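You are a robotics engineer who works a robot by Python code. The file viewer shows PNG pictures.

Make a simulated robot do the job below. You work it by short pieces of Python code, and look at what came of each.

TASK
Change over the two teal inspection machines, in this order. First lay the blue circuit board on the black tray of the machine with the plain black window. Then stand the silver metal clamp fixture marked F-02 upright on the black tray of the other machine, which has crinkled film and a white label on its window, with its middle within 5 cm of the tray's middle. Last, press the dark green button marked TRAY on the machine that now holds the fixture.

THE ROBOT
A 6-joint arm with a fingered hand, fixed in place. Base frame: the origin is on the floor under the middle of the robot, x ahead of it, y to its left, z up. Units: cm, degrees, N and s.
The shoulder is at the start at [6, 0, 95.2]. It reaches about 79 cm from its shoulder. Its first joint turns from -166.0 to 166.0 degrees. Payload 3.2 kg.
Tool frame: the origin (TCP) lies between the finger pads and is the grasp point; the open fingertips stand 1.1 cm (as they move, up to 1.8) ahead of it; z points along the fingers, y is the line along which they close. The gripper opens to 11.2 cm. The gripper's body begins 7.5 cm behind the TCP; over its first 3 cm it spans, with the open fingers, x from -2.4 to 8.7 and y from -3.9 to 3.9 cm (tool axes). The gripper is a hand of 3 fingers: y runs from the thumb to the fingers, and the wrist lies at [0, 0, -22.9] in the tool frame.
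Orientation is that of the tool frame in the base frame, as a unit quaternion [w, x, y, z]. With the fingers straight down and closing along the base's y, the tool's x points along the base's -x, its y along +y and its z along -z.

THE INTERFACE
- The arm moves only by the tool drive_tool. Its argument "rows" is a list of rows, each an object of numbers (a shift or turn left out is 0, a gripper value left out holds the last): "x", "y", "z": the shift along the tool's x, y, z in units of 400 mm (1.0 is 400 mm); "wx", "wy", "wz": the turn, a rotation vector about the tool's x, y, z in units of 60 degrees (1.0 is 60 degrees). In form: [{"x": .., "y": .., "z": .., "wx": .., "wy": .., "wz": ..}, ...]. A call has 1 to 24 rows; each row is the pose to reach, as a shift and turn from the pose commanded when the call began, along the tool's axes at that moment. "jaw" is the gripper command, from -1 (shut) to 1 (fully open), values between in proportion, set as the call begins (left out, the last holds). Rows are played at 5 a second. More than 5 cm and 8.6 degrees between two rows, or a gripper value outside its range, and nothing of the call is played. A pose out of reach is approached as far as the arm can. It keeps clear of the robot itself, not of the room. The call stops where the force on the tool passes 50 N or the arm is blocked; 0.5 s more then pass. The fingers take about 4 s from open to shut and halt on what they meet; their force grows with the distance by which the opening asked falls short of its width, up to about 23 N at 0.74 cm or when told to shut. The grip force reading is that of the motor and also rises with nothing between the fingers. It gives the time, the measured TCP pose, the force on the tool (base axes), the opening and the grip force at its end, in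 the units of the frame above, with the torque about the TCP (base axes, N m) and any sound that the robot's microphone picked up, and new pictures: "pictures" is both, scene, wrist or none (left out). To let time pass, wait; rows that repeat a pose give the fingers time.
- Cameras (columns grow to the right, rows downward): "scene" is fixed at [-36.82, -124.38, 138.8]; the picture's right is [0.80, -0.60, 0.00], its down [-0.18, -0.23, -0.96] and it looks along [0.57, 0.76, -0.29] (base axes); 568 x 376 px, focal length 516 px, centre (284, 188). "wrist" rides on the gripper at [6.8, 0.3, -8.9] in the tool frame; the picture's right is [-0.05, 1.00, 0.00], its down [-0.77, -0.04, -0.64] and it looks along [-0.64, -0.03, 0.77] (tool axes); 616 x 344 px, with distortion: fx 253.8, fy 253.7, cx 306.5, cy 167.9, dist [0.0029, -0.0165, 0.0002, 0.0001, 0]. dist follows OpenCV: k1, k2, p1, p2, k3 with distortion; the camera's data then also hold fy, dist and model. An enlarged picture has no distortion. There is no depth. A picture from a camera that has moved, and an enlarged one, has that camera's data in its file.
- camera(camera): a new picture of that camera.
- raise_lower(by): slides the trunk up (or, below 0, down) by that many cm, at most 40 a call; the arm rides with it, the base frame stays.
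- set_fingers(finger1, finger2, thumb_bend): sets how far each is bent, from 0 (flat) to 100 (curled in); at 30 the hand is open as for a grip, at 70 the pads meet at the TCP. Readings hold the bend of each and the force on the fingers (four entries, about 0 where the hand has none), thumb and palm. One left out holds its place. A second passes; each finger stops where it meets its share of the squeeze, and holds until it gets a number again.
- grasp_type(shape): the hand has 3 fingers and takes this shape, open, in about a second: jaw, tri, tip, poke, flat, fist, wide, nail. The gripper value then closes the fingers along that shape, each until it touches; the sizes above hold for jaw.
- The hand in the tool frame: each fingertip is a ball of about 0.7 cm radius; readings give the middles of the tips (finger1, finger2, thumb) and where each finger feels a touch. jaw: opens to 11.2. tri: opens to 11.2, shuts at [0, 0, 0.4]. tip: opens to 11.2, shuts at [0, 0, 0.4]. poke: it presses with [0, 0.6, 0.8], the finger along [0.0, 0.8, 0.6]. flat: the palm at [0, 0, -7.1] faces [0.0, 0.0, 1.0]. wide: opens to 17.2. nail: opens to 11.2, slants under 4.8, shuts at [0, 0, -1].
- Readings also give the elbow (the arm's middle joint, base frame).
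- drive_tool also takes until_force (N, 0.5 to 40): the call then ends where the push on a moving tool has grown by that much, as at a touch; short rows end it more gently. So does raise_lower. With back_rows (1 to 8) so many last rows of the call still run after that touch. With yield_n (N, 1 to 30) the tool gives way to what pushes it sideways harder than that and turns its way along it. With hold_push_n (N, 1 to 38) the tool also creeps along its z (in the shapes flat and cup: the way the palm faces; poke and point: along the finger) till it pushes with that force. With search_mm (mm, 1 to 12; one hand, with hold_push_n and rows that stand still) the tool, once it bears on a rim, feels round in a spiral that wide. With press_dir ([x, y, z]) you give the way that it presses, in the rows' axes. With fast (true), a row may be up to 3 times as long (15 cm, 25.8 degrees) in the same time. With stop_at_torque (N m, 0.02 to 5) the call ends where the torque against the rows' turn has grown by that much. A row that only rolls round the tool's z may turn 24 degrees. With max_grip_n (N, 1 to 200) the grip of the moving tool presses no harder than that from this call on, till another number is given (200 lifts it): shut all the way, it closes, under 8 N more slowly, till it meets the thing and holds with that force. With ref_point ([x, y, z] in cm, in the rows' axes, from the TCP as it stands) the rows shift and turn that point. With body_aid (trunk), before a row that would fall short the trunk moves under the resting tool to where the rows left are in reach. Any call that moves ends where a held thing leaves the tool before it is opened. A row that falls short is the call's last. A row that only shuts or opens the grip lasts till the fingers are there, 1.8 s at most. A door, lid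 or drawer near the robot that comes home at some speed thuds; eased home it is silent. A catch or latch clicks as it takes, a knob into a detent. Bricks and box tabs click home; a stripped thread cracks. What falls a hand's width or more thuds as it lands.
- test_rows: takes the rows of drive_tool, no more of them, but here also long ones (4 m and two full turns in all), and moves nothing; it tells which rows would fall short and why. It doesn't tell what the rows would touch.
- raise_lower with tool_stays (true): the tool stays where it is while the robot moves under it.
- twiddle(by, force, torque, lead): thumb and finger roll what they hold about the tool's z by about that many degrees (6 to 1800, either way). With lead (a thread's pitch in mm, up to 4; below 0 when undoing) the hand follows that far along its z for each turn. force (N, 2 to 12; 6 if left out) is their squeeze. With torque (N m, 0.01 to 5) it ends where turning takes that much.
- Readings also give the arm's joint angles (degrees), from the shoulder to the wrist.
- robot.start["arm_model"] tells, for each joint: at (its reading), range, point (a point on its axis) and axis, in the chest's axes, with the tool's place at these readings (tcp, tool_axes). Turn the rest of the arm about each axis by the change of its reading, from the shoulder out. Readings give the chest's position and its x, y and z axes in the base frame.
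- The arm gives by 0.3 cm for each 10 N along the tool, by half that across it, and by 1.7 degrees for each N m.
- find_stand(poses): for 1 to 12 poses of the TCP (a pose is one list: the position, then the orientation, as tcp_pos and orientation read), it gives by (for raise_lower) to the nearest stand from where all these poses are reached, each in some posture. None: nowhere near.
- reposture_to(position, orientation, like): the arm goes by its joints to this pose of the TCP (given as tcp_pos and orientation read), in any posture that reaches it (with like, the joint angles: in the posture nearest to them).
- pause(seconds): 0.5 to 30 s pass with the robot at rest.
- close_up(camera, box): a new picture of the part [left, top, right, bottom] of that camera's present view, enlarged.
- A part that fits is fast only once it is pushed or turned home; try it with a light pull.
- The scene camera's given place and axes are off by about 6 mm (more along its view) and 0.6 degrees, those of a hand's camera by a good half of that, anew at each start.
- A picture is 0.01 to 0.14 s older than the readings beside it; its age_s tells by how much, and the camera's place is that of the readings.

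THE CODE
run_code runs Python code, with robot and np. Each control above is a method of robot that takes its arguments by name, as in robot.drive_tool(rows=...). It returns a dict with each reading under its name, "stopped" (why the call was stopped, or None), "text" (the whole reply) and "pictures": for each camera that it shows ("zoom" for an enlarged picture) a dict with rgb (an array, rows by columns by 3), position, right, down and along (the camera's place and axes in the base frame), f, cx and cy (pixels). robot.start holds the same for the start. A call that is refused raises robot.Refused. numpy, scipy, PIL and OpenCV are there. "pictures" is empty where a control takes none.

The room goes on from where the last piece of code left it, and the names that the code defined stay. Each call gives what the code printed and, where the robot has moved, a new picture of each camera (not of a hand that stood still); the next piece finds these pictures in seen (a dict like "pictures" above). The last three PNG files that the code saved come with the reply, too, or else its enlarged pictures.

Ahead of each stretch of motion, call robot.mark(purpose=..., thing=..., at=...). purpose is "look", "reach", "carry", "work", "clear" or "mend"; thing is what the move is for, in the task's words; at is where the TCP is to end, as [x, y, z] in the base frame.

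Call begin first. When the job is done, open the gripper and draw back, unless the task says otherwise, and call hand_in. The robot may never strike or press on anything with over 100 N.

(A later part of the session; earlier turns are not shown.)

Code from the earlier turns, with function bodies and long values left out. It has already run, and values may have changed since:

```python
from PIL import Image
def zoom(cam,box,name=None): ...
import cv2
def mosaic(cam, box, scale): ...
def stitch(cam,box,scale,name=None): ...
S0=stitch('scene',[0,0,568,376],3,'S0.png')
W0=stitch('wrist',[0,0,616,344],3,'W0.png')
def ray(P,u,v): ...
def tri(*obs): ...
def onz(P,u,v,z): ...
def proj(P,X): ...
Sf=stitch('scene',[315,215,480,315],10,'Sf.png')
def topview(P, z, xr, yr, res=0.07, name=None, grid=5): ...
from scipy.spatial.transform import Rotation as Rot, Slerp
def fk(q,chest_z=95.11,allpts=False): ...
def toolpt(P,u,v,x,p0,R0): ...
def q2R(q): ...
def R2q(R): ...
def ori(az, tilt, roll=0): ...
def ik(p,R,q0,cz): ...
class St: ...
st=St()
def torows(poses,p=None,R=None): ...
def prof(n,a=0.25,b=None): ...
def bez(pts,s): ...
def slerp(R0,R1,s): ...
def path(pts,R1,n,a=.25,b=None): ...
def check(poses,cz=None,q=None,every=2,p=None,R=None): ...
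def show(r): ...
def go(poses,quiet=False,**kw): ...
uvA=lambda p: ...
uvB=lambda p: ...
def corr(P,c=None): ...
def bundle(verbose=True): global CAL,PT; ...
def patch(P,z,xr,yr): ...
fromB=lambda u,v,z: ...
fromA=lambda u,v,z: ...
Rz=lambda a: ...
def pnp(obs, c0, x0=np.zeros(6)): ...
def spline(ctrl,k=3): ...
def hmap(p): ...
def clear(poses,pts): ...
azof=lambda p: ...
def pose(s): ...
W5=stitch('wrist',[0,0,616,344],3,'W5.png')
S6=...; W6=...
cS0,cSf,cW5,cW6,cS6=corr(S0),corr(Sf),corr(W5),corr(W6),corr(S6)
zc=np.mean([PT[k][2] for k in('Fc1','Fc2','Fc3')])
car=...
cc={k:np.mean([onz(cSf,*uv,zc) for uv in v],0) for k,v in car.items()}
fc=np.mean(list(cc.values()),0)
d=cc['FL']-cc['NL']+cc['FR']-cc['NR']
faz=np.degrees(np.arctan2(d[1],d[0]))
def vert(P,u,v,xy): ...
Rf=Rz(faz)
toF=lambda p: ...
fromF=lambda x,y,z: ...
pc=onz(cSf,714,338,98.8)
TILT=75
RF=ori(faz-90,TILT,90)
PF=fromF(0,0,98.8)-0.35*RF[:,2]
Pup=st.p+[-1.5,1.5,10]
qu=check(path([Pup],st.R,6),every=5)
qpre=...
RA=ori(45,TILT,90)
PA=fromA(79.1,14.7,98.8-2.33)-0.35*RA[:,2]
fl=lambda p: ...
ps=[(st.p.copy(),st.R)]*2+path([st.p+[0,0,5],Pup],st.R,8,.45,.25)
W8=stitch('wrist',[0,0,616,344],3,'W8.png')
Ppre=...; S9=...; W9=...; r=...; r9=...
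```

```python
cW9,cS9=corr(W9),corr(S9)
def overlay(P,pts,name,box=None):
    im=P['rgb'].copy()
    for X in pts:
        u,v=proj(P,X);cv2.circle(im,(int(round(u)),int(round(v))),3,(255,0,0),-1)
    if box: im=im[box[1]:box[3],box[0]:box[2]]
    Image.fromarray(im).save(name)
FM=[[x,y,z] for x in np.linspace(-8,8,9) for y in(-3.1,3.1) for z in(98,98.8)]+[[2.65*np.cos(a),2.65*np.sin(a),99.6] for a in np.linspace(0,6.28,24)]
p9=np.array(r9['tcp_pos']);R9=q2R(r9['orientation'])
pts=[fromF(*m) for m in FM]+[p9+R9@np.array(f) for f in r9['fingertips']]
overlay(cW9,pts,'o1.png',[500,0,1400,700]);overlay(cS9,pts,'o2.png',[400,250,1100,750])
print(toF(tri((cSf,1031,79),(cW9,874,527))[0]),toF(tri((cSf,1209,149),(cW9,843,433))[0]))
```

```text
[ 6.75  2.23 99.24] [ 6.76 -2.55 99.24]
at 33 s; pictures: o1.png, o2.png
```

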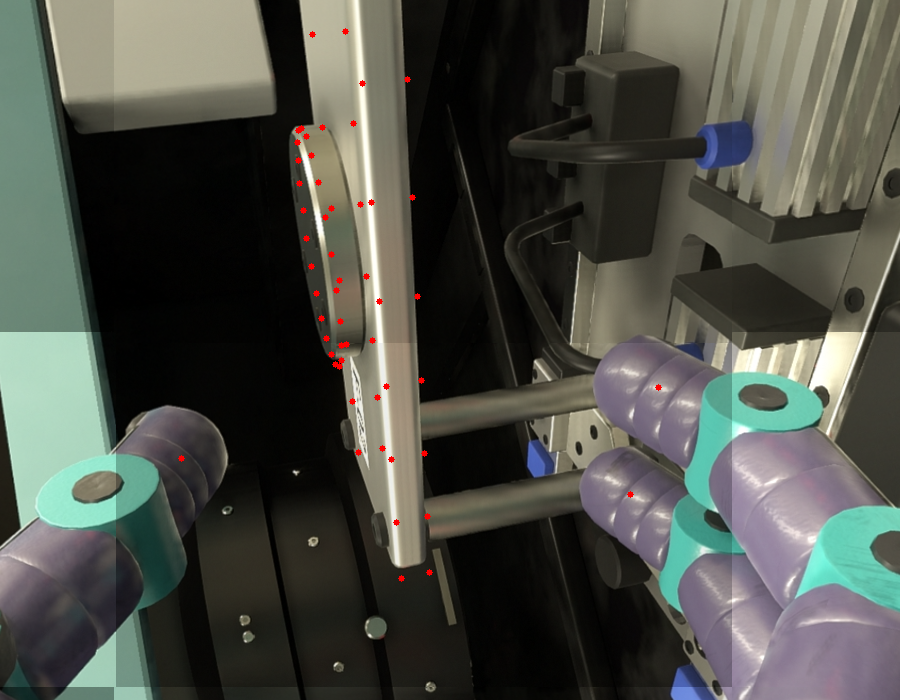

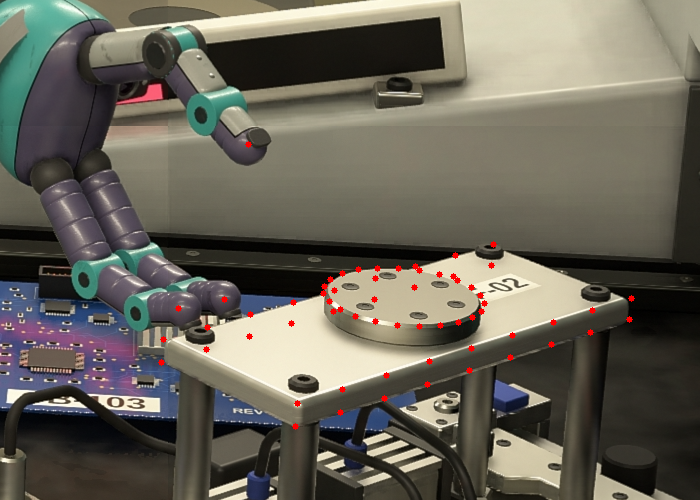

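```python
PF=fromF(-0.1,0,98.9)-0.35*RF[:,2]
ps=path([PF+Rf@[0,4,0.1],PF],RF,20,.1,.2)
t=robot.test_rows(rows=torows(ps))['text'];print(t)
robot.mark(purpose='reach',thing='clamp fixture F-02',at=fl(PF))
r=go(ps,jaw=-0.27,until_force=4,max_grip_n=200);print(r.get('touch'))
W10=stitch('wrist',[100,0,520,344],3,'W10.png');W10['cam']='w'
if not r['stopped'] and max(r['finger forces'])<0.6:
    r=go([(PF,RF)]*5,jaw=-1);print(r.get('touch'));r11=r
    W11=stitch('wrist',[100,0,520,344],3,'W11.png');W11['cam']='w'
    S11=stitch('scene',[310,180,490,320],6,'S11.png');S11['cam']='s'
```

```text
every row is in reach
fingertips at the last pose, as now bent (base frame): [[40.3, -60.5, 95.6], [42.3, -60.7, 95.6], [41.2, -62.4, 102.3]]
stopped None
time_s 37.8
tcp_pos [41.24, -61.03, 99.02]
orientation [-0.015, 0.02, 0.792, -0.61]
contact_force [0.3, 0.2, 0.3]
ft_torque [0.01, 0.01, -0.01]
finger_gap 4.04
grip_force 0.1
bend [56.0, 56.0, 56.0]
finger forces [0.1, 0.1, 0.1, 0.1, 0.0, 0.0]
fingertips [[1.02, 2.73, 0.42], [-0.97, 2.77, 0.36], [-0.07, -2.83, 0.36]]
joint angles [47.0, 65.7, 0.0, 50.3, 98.2, -51.4, 125.8]
chest position [0.01, 0.11, 104.39]
joints allow a turn about the tool's z of [40.0, -290.0]
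off aim [-0.    0.04  0.03] [-0.21 -0.03  0.03] None
None
stopped None
time_s 40.1
tcp_pos [41.24, -61.07, 99.02]
orientation [-0.015, 0.019, 0.792, -0.61]
contact_force [0.5, -1.3, 0.3]
ft_torque [-0.06, -0.02, -0.02]
finger_gap 1.52
grip_force 22.5
bend [64.0, 64.0, 66.0]
finger forces [10.8, 9.5, 0.0, 0.0, 21.1, 0.0]
fingertips [[1.01, 1.48, 0.33], [-0.96, 1.48, 0.47], [0.02, -1.15, 0.27]]
joint angles [47.0, 65.8, 0.0, 50.2, 98.1, -51.4, 125.9]
chest position [0.01, 0.1, 104.39]
mean force [0.2, -0.43, 0.17]
touch [[0.91, 1.06, 0.23], [-0.92, 1.18, 0.26], [0.03, -0.74, 0.34]]
joints allow a turn about the tool's z of [40.0, -290.0]
off aim [-0.    0.    0.03] [-0.21  0.04  0.13] None
[[0.91, 1.06, 0.23], [-0.92, 1.18, 0.26], [0.03, -0.74, 0.34]]
at 40 s; pictures: scene, wrist, W10.png, W11.png, S11.png
```

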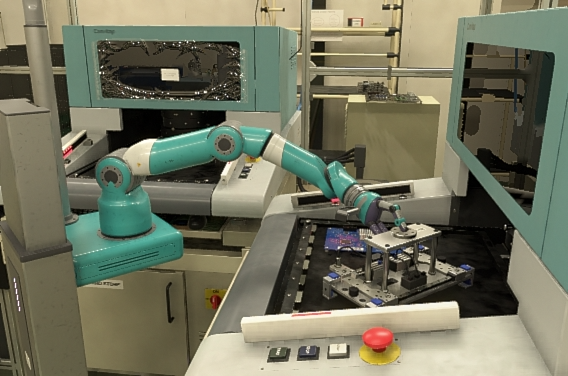

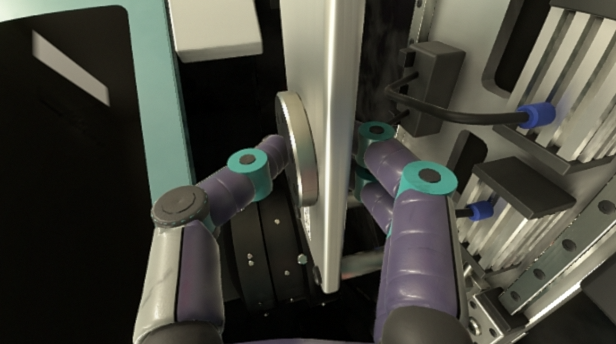

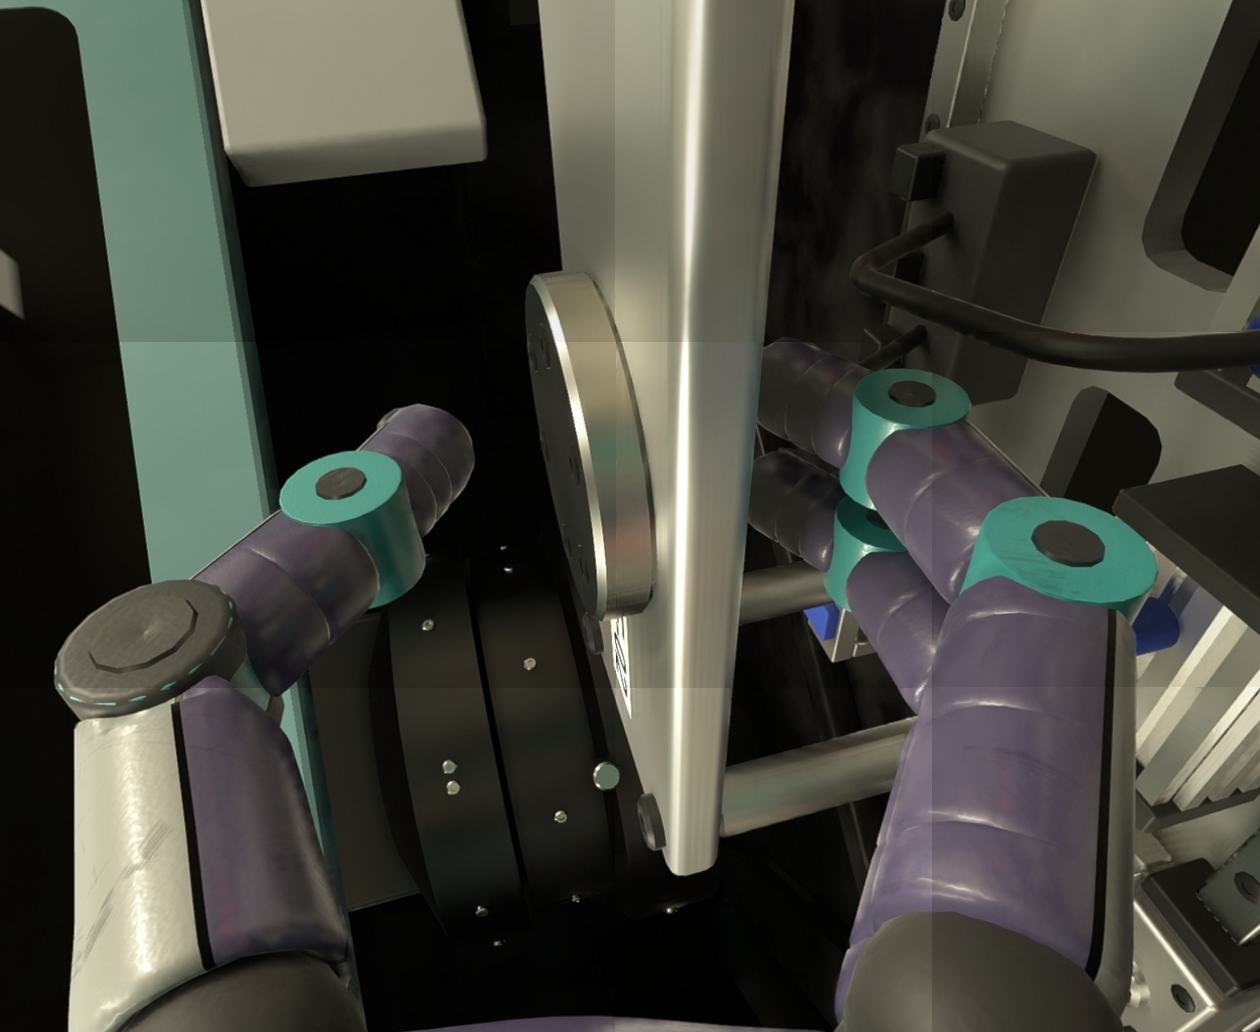

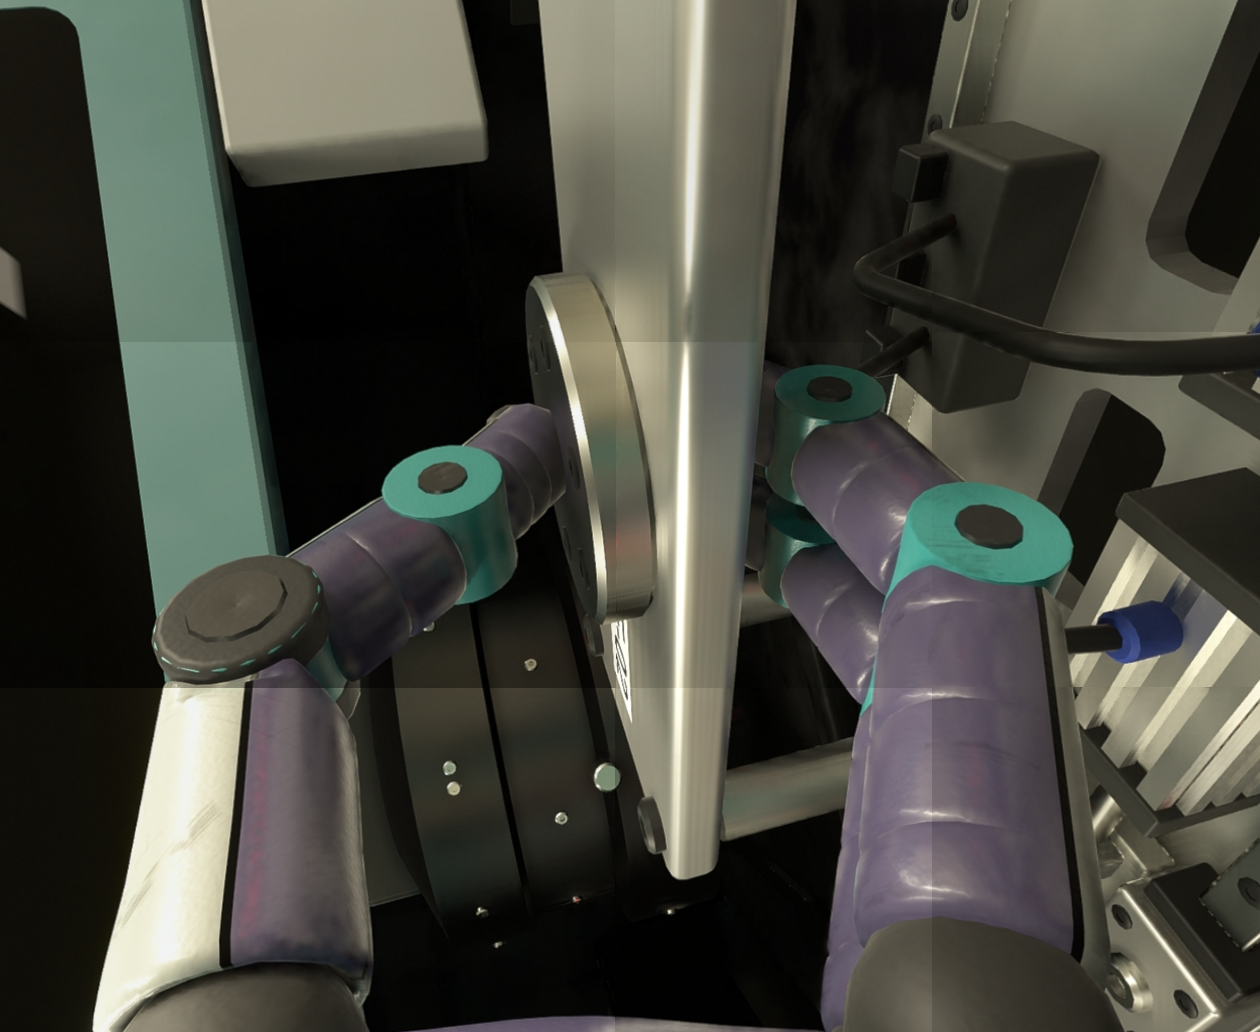

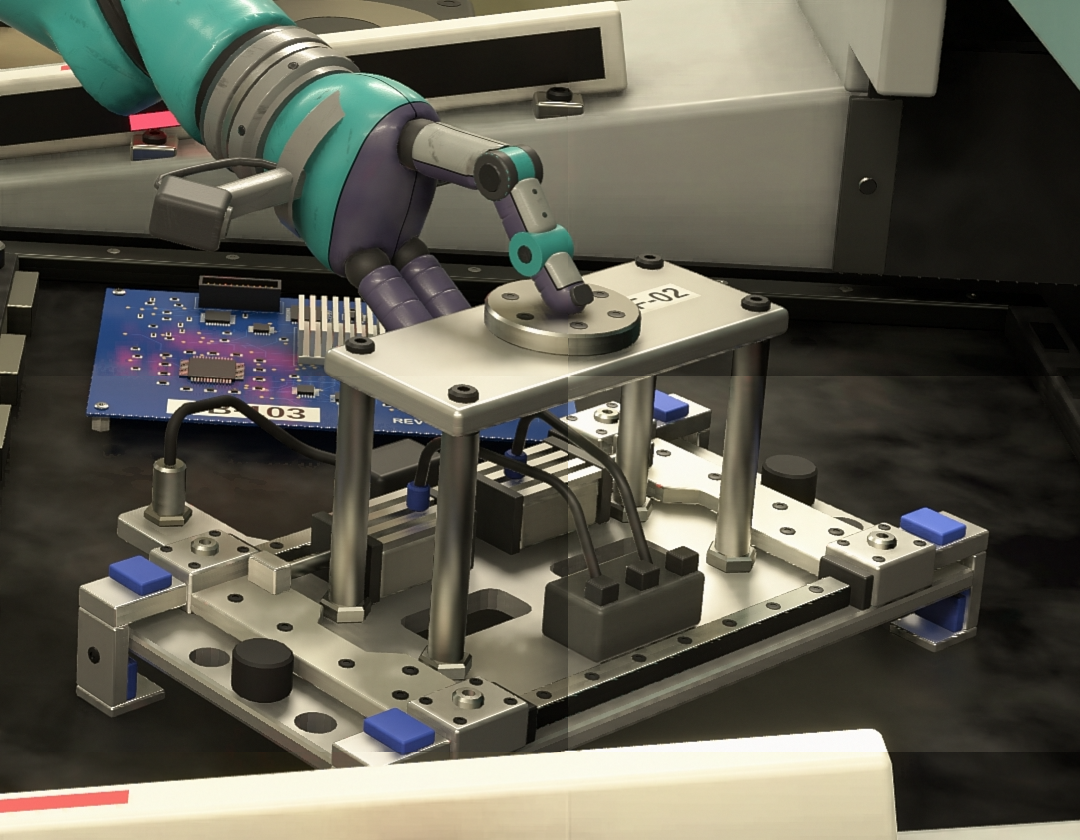

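```python
robot.mark(purpose='carry',thing='clamp fixture F-02',at=fl(PA))
r=go(path([st.p+[0,0,3.5]],st.R,8,.5,.25));print(r.get('touch'));r12=r
W12=stitch('wrist',[100,0,520,344],3,'W12.png');W12['cam']='w'
S12=stitch('scene',[310,170,490,310],6,'S12.png');S12['cam']='s'
```

```text
stopped None
time_s 43.0
tcp_pos [41.41, -61.05, 102.58]
orientation [-0.015, 0.019, 0.794, -0.607]
contact_force [-0.1, -0.5, -23.5]
ft_torque [0.08, 0.02, 0.02]
finger_gap 1.6
grip_force 22.8
bend [56.0, 57.0, 72.0]
finger forces [16.6, 16.0, 0.1, 0.0, 9.0, 0.0]
fingertips [[1.0, 2.49, 0.59], [-1.04, 2.52, 0.59], [-0.01, 0.02, -0.16]]
joint angles [46.9, 61.4, 0.0, 51.0, 102.2, -51.1, 120.2]
chest position [0.12, -0.25, 104.34]
touch [[1.02, 2.11, 0.53], [-1.0, 2.1, 0.55], [0.05, 0.38, 0.02]]
joints allow a turn about the tool's z of [50.0, -290.0]
off aim [0.17 0.02 0.09] [0.21 0.03 0.12] None
[[1.02, 2.11, 0.53], [-1.0, 2.1, 0.55], [0.05, 0.38, 0.02]]
at 43 s; pictures: scene, wrist, W12.png, S12.png
```

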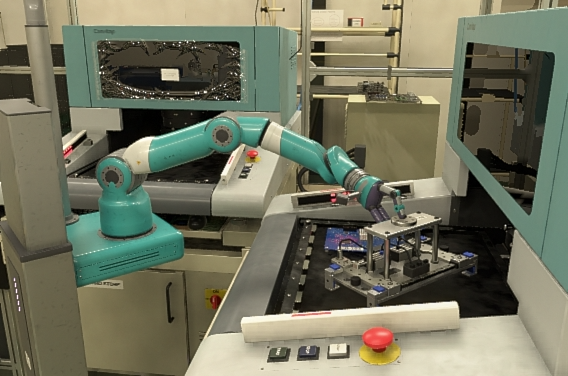

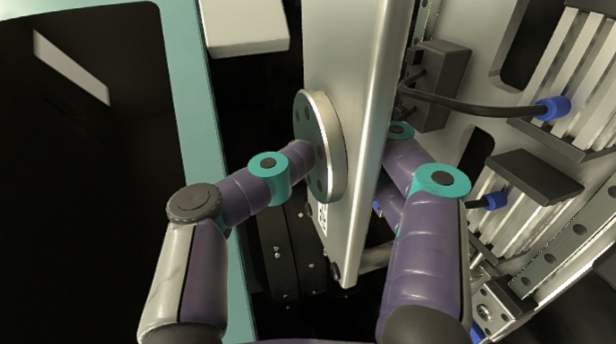

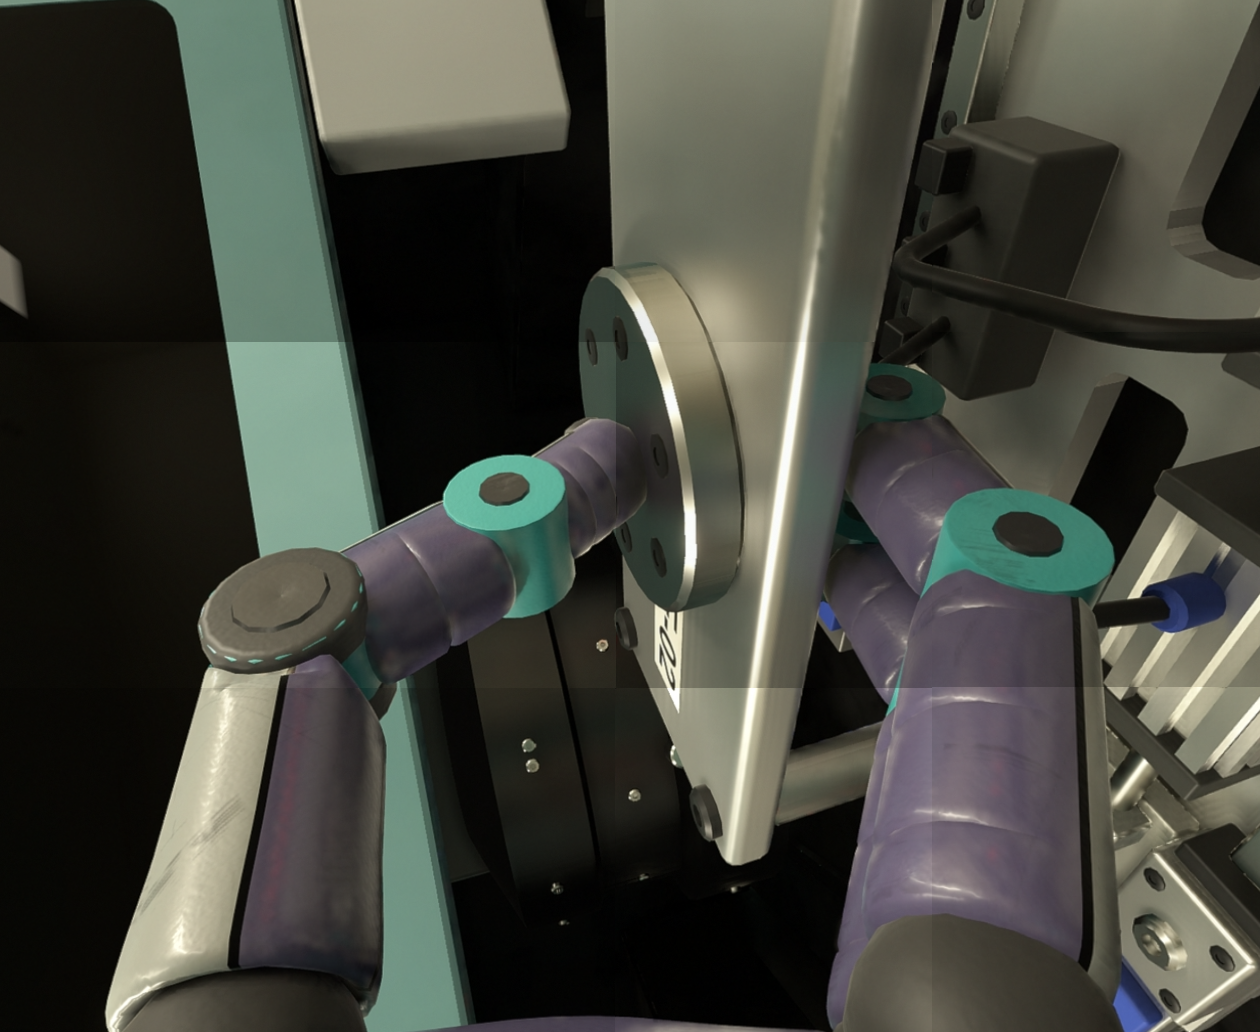

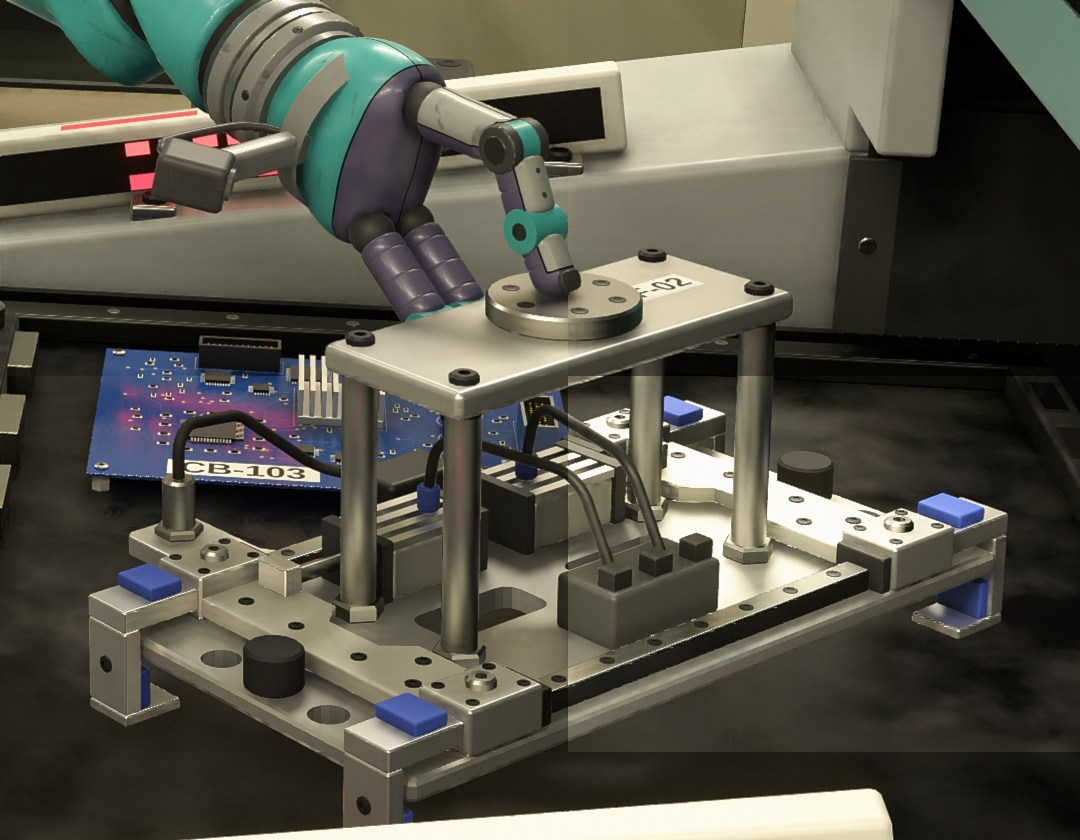

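```python
cS12,cW12,cW11,cS11=corr(S12),corr(W12),corr(W11),corr(S11)
FP={'tNL':onz(cSf,549,217,99.12),'tNR':onz(cSf,722,298,99.12),'tFR':onz(cSf,1209,149,99.12),'tFL':onz(cSf,1031,79,99.12),
'bNL':vert(cSf,291,555,cc['NL']),'bNR':vert(cSf,730,808,cc['NR']),'bFR':vert(cSf,1419,543,cc['FR']),'bFL':vert(cSf,961,338,cc['FL']),'fNL':onz(cSf,134,844,86.1),'fFR':onz(cSf,1509,737,86.1)}
ob=[(cS12,uv,FP[k]) for k,uv in {'tNL':(360,335),'tNR':(464,373),'tFR':(759,284),'tFL':(652,252),'bNL':(214,549),'bNR':(480,678),'bFR':(898,519),'bFL':(620,418),'fNL':(126,726),'fFR':(957,639)}.items()]
c0=fromF(0,0,86.1)
x,e=pnp(ob,c0);print(x,e)
Rx=Rot.from_rotvec(np.radians(x[3:])).as_matrix();p12=np.array(r12['tcp_pos']);R12=q2R(r12['orientation'])
inT=lambda m:R12.T@(c0+x[:3]+Rx@(fromF(*m)-c0)-p12)
feet_t=np.array([inT([a,b,86.1]) for a in(-14.4,14.4) for b in(-8,8)]);print([p12+R12@f for f in feet_t])
body_t=list(feet_t)+[inT([a,b,88]) for a in np.linspace(-14,14,9) for b in(-8,0,8)]+[inT([a,13.5,88]) for a in(-9,-5,2)]
RA=ori(45,TILT,90);PA=fromA(79.1,14.7,97.9)-0.35*RA[:,2]
PhA=PA+[0,0,4.0]-0.5*np.array([.5,.86,0])
print([uvA(PA+RA@f) for f in feet_t])
sp,L=spline([st.p,[41.8,-59.5,111.5],[47,-45,113.5],[59,-22,114],[63,2,113.5],[59,26,112.5],[50,48,112],[46,62.5,110.5],PhA]);print(L)
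pS=st.p.copy()
def pose(s):
    P=sp(s);k=np.clip((azof(P)-azof(pS))/(azof(PhA)-azof(pS)),0,1)
    return (P,ori(faz-90+k*(45-faz+90),TILT,90))
psA=[pose(.5*s) for s in prof(24,.35,.27)];psB=[pose(.5+.5*s) for s in prof(24,.27,.35)]
check(psA+psB,every=3);print(clear(psA+psB,body_t))
print(robot.test_rows(rows=torows((psA+psB)[1::2]))['text'])
print(robot.test_rows(rows=torows((psA+psB)[3::2]+[(PA,RA)]))['text'])
```

```text
[ 0.31 -0.34  2.42 -2.89 -0.57 -0.22] 0.019684679028719298
[array([ 26.83, -68.96,  88.74]), array([ 27.7 , -53.  ,  87.94]), array([ 55.58, -70.51,  89.1 ]), array([ 56.46, -54.56,  88.31])]
[array([87.41,  0.53, 84.17]), array([71.44,  0.63, 83.31]), array([87.58, 29.32, 84.56]), array([71.6 , 29.42, 83.7 ])]
141.8351627831003
0 [ 41.3 -61.  102.7] [ 47.  62.  49. 103. -51. 119.] err 0.00 wrist [ 42.4 -38.9 108.7]
3 [ 41.7 -59.8 106.3] [ 46.  57.  52. 106. -51. 116.] err 0.00 wrist [ 42.4 -37.7 112.3]
6 [ 43.9 -53.9 111.5] [ 41.  44.  67. 104. -51. 117.] err 0.00 wrist [ 42.8 -31.8 117.4]
9 [ 48.7 -42.6 113.2] [ 30.  31.  86.  97. -51. 127.] err 0.00 wrist [ 43.1 -21.2 119.2]
12 [ 54.  -31.  113.7] [ 17.  24.  97.  92. -51. 132.] err 0.00 wrist [ 43.5 -11.5 119.7]
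15 [ 58.6 -19.  113.8] [  5.  21. 102.  88. -49. 135.] err 0.00 wrist [ 43.3  -2.9 119.8]
18 [ 61.1  -7.1 113.7] [ -7.  19. 104.  84. -46. 137.] err 0.00 wrist [ 42.3   4.6 119.6]
21 [ 61.6  -0.2 113.5] [-14.  19. 105.  82. -45. 138.] err 0.00 wrist [ 41.4   8.7 119.4]
24 [ 61.7   1.4 113.4] [-15.  19. 105.  81. -45. 138.] err 0.00 wrist [ 41.1   9.7 119.4]
27 [ 61.5   6.4 113.3] [-20.  19. 105.  79. -44. 139.] err 0.00 wrist [ 40.3  12.5 119.2]
30 [ 60.2  17.1 112.9] [-30.  21. 104.  76. -41. 140.] err 0.00 wrist [ 38.1  18.4 118.8]
33 [ 57.   29.5 112.5] [-41.  24. 100.  72. -38. 140.] err 0.00 wrist [ 35.3  25.2 118.4]
36 [ 52.8  41.6 112. ] [-51.  30.  90.  71. -33. 136.] err 0.00 wrist [ 32.7  32.4 118. ]
39 [ 48.6  53.7 111.1] [-59.  42.  71.  80. -26. 120.] err 0.00 wrist [ 30.7  40.7 117.1]
42 [ 46.   62.3 107.3] [-63.  58.  47.  96. -23. 101.] err 0.00 wrist [ 29.8  47.3 113.2]
45 [ 45.2  65.3 102.9] [-65.  69.  35. 102. -22.  95.] err 0.00 wrist [ 29.5  49.7 108.9]
47 [ 45.   65.7 102. ] [-65.  71.  33. 102. -22.  94.] err 0.00 wrist [ 29.4  50.  107.9]
max step cm 4.28 deg 5.08 joint 8.4
[ 1.   1.7  2.9  4.6  6.4  9.2 10.7  8.9  9.4  9.7  3.   3.6  2.4  2.9
  5.4  5.8  6.   6.1  4.2  4.3  4.5  4.5  4.6  4.6  4.6  7.5  7.6  7.6
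  7.3  7.   5.6  5.1  4.7  6.8  6.9  6.6  4.7  3.9  6.7 10.8 10.8 10.5
  8.8  7.1  5.6  4.5  3.8  3.5]
every row is in reach
fingertips at the last pose, as now bent (base frame): [[45.7, 64.9, 99.4], [44.3, 66.3, 99.4], [44.9, 65.5, 102.0]]
every row is in reach
fingertips at the last pose, as now bent (base frame): [[46.0, 65.3, 95.4], [44.5, 66.7, 95.4], [45.2, 66.0, 98.0]]
at 43 s; pictures: scene, wrist
```

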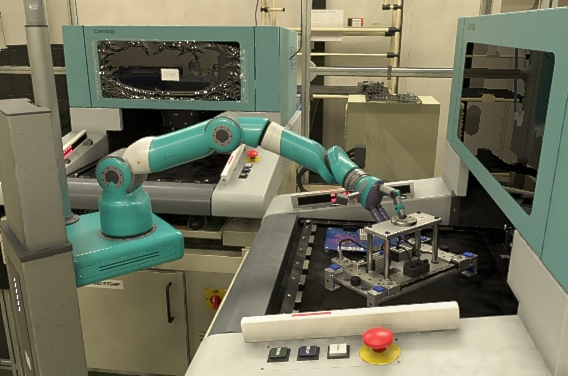

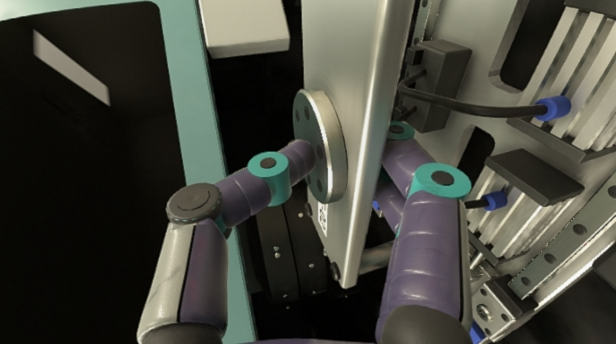

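```python
print('post',tri((corr(S0),1095,550),(corr(W0),744,823)))
PhA=PA+[0,0,4.0]-0.5*np.array([.5,.86,0])
sp,L=spline([st.p,[41.8,-59.5,112.5],[46,-45,115.5],[57,-22,115.5],[61,2,114.5],[57.5,26,113.5],[49,48,113],[46,62.5,111],PhA]);print(L)
psA=[pose(.5*s) for s in prof(24,.35,.27)];psB=[pose(.5+.5*s) for s in prof(24,.27,.35)]
check(psA+psB,every=12);cl=clear(psA+psB,body_t);print(cl)
t=robot.test_rows(rows=torows(psA))['text'];print(t)
if t.startswith('every') and cl[5:43].min()>4:
    r=go(psA);print(r.get('touch'));r13=r
    S13=stitch('scene',[190,70,370,210],6,'S13.png');S13['cam']='s'
```

```text
post (array([99.13,  5.01, 83.14]), [0.29, 0.29])
142.23973312983307
0 [ 41.3 -61.  102.7] [ 47.  62.  49. 103. -51. 119.] err 0.00 wrist [ 42.4 -38.9 108.7]
12 [ 52.3 -31.4 115.4] [ 18.  20.  98.  95. -51. 129.] err 0.00 wrist [ 42.3 -11.7 121.3]
24 [ 59.7   1.2 114.5] [-16.  15. 108.  83. -45. 137.] err 0.00 wrist [ 39.2   9.5 120.5]
36 [ 51.6  41.8 113. ] [-51.  28.  92.  72. -32. 134.] err 0.00 wrist [ 31.7  32.2 118.9]
47 [ 45.   65.7 102. ] [-65.  71.  33. 102. -22.  94.] err 0.00 wrist [ 29.4  50.  107.9]
max step cm 4.29 deg 5.25 joint 8.9
[ 1.   1.7  2.9  4.6  6.7  9.7 11.6 10.2 10.9 11.4  8.2  5.4  4.2  4.7
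  7.1  7.5  7.7  7.7  5.7  5.7  5.8  5.9  5.9  5.9  5.9  6.   8.8  8.9
  8.6  8.2  6.9  6.3  8.2  8.   8.   6.4  5.7  4.9  7.5 12.3 11.3 10.8
  9.   7.2  5.6  4.5  3.8  3.5]
every row is in reach
fingertips at the last pose, as now bent (base frame): [[59.3, 0.0, 112.0], [60.1, 1.9, 112.0], [59.6, 1.0, 114.6]]
stopped None
time_s 48.7
tcp_pos [59.75, 1.0, 114.68]
orientation [0.337, -0.444, 0.658, -0.507]
contact_force [-0.5, 0.0, -24.3]
ft_torque [0.03, 0.06, -0.02]
finger_gap 1.65
grip_force 22.9
bend [56.0, 56.0, 72.0]
finger forces [15.9, 16.6, 0.1, 0.0, 8.8, 0.0]
fingertips [[1.0, 2.49, 0.59], [-1.04, 2.52, 0.59], [-0.01, 0.02, -0.16]]
joint angles [-15.9, 14.3, 0.0, 108.7, 83.7, -45.3, 135.9]
chest position [0.14, -0.0, 104.3]
touch [[1.04, 2.24, 0.47], [-1.0, 2.2, 0.52], [0.06, 0.46, -0.09]]
joints allow a turn about the tool's z of [30.0, -310.0]
off aim [0.02 0.09 0.13] [-0.35  0.17  0.12] None
[[1.04, 2.24, 0.47], [-1.0, 2.2, 0.52], [0.06, 0.46, -0.09]]
at 49 s; pictures: scene, wrist, S13.png
```

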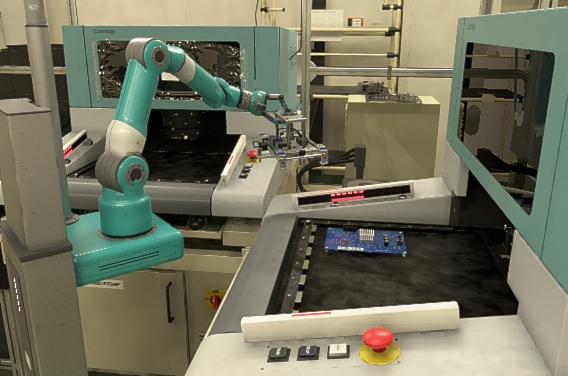

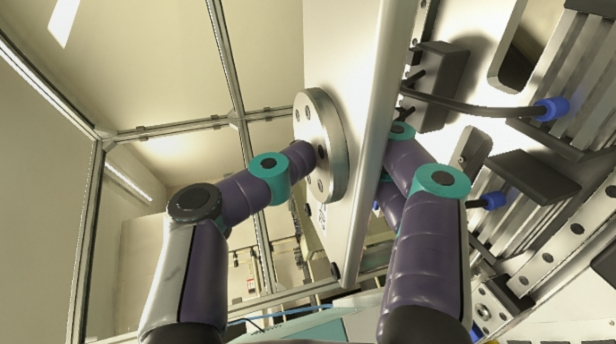

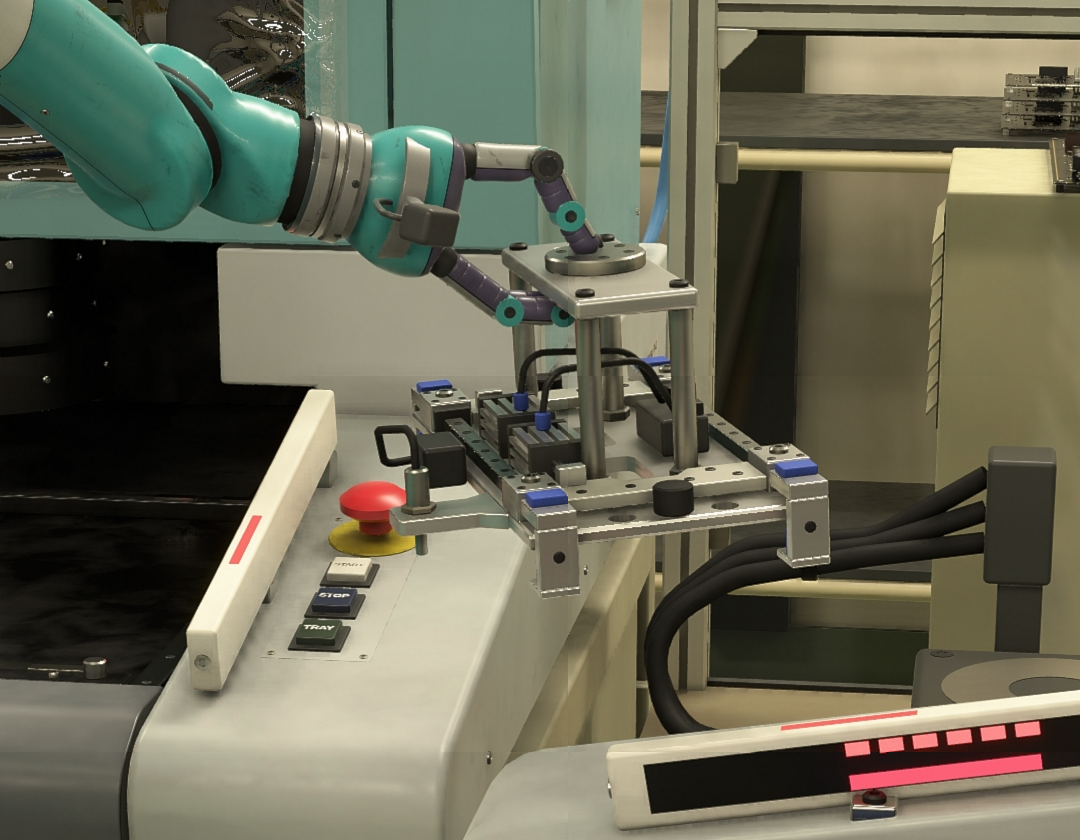

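```python
S14=stitch('scene',[40,110,540,330],4,'S14.png');S14['cam']='s';cS14=corr(S14)
def uvview(P,frm,z,ur,vr,res=0.07,name=None):
    us=np.arange(ur[1],ur[0],-res);vs=np.arange(vr[1],vr[0],-res);V,U=np.meshgrid(vs,us)
    pts=frm(U.ravel(),V.ravel(),np.full(U.size,z)).T
    uv=proj(P,pts).astype(np.float32).reshape(U.shape+(2,))
    im=cv2.remap(P['rgb'],uv[...,0],uv[...,1],cv2.INTER_LINEAR);im=(255*(im/255.)**0.55).astype(np.uint8)
    for u in range(ur[0],ur[1],5):
        for v in range(vr[0],vr[1],5): cv2.circle(im,(int((vr[1]-v)/res),int((ur[1]-u)/res)),2,(0,255,0),-1)
        cv2.putText(im,str(u),(2,int((ur[1]-u)/res)),0,0.45,(255,255,0),1)
    for v in range(vr[0],vr[1],5): cv2.putText(im,str(v),(int((vr[1]-v)/res)-10,14),0,0.45,(255,255,0),1)
    Image.fromarray(im).save(name)
uvview(cS14,fromA,85.05,(50,115),(-20,55),name='uA.png');uvview(cS14,fromB,87.4,(40,105),(-45,30),name='uB.png');uvview(corr(W0),fromA,85.05,(50,115),(-20,55),name='uA0.png')
```

```text
at 49 s; pictures: uA.png, uB.png, uA0.png
```

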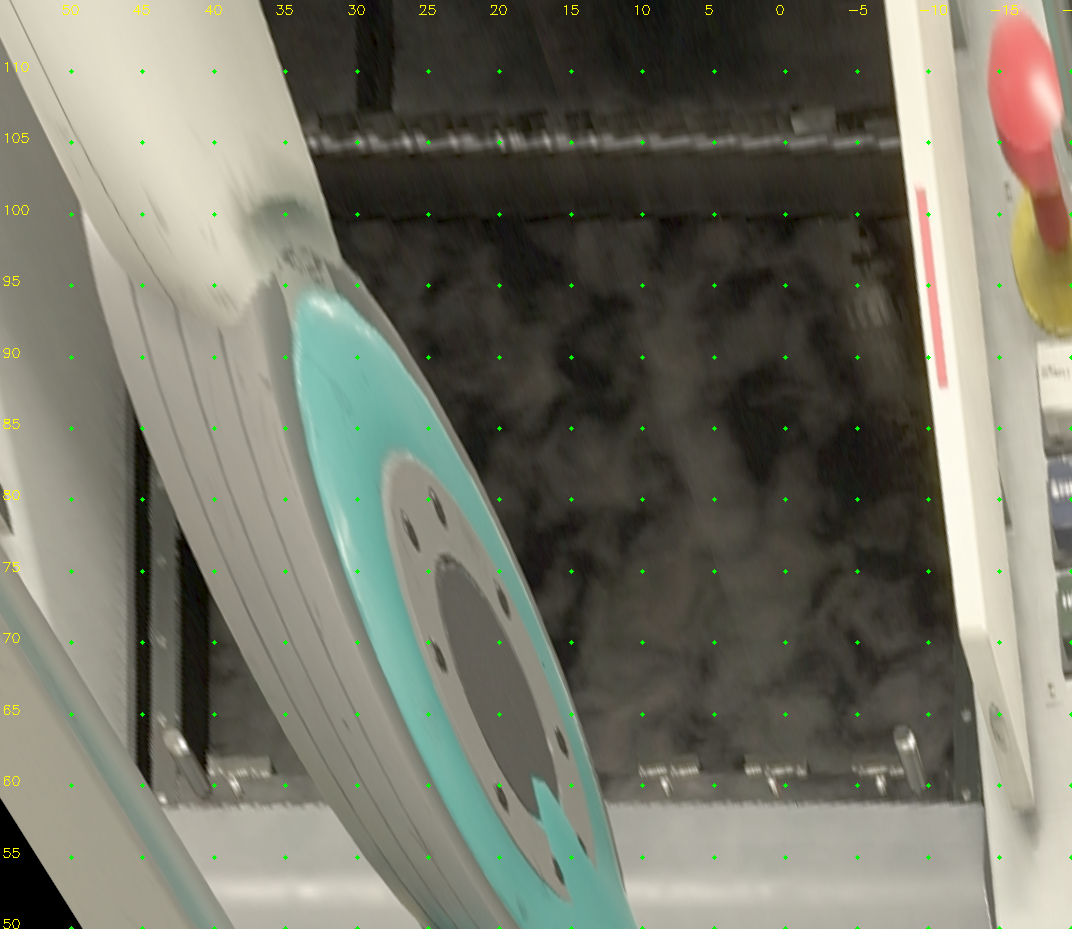

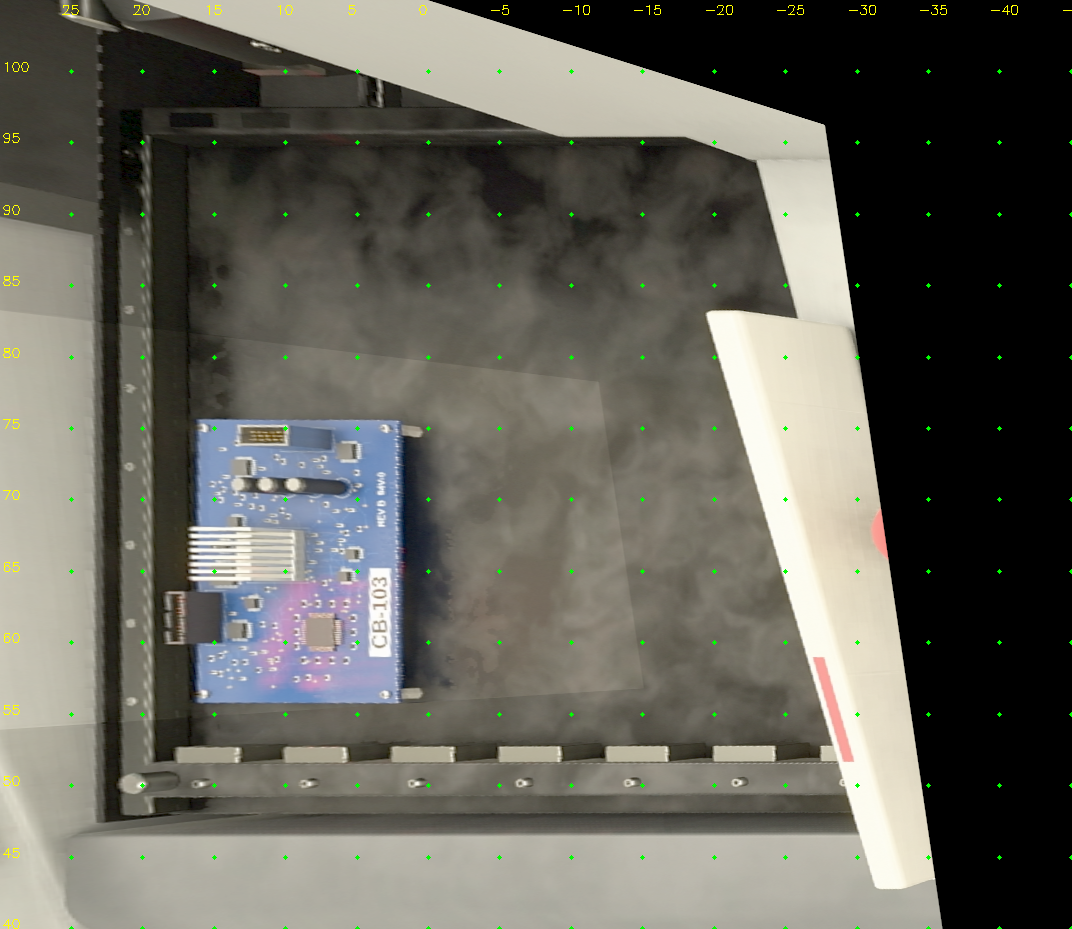

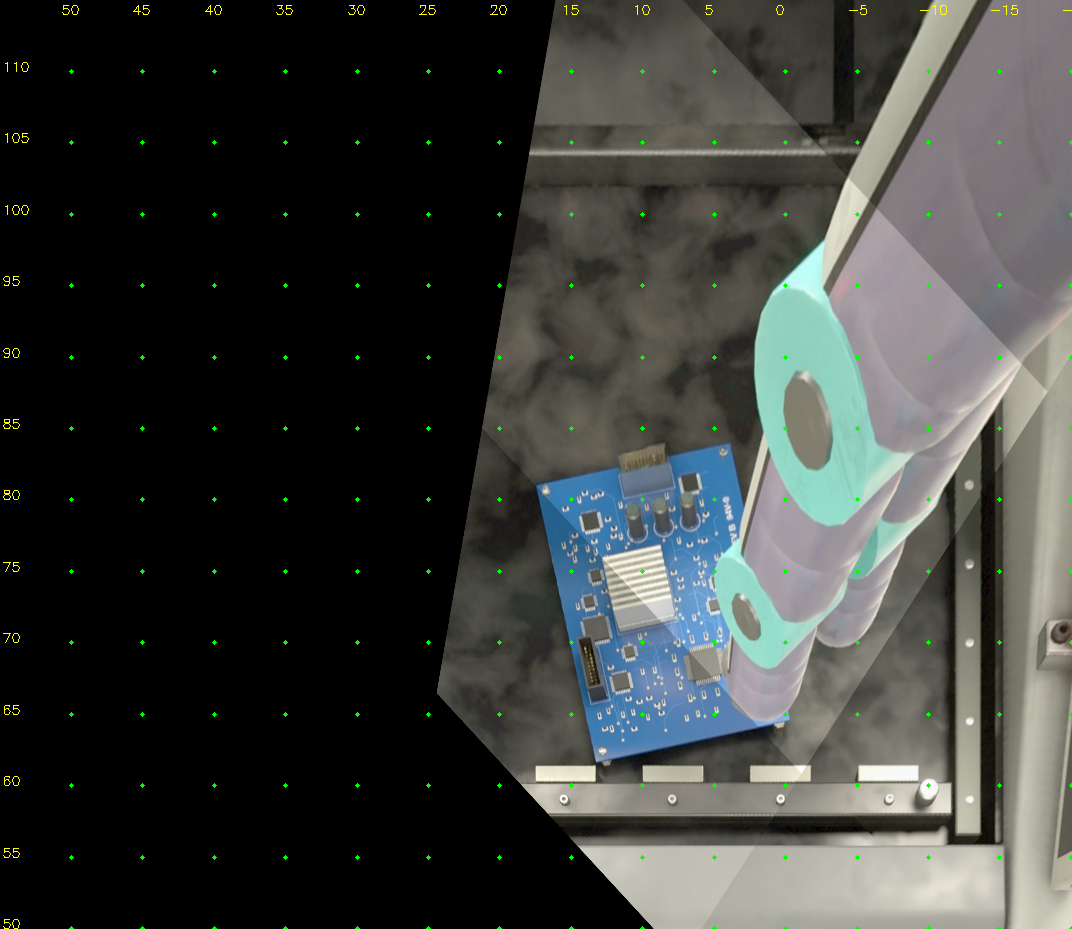

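```python
t=robot.test_rows(rows=torows(psB))['text'];print(t)
if t.startswith('every'):
    r=go(psB);print(r.get('touch'));r15=r
    S15=stitch('scene',[100,80,280,200],6,'S15.png');S15['cam']='s'
    W15=stitch('wrist',[0,0,616,344],3,'W15.png');W15['cam']='w'
    p=np.array(r['tcp_pos']);R=q2R(r['orientation']);print([uvA(p+R@f) for f in feet_t])
```

```text
every row is in reach
fingertips at the last pose, as now bent (base frame): [[45.7, 64.9, 99.4], [44.3, 66.3, 99.4], [44.9, 65.5, 102.1]]
stopped None
time_s 54.5
tcp_pos [45.01, 65.64, 102.3]
orientation [-0.561, 0.733, -0.305, 0.234]
contact_force [-0.5, -0.4, -23.3]
ft_torque [-0.03, 0.01, 0.01]
finger_gap 1.53
grip_force 22.7
bend [56.0, 56.0, 73.0]
finger forces [16.2, 16.9, 0.1, 0.0, 9.2, 0.1]
fingertips [[1.01, 2.65, 0.83], [-0.99, 2.58, 0.61], [-0.01, 0.02, -0.16]]
joint angles [-65.0, 69.6, 0.0, 34.4, 101.4, -22.6, 95.2]
chest position [0.16, 0.2, 104.36]
touch [[0.96, 2.19, 0.54], [-1.08, 2.21, 0.45], [-0.04, 0.55, -0.03]]
joints allow a turn about the tool's z of [80.0, -270.0]
off aim [-0.04 -0.02  0.31] [-0.12  0.05 -0.22] None
[[0.96, 2.19, 0.54], [-1.08, 2.21, 0.45], [-0.04, 0.55, -0.03]]
[array([86.81,  0.37, 88.47]), array([70.83,  0.53, 87.65]), array([87.08, 29.17, 88.83]), array([71.11, 29.33, 88.01])]
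at 55 s; pictures: scene, wrist, S15.png, W15.png
```

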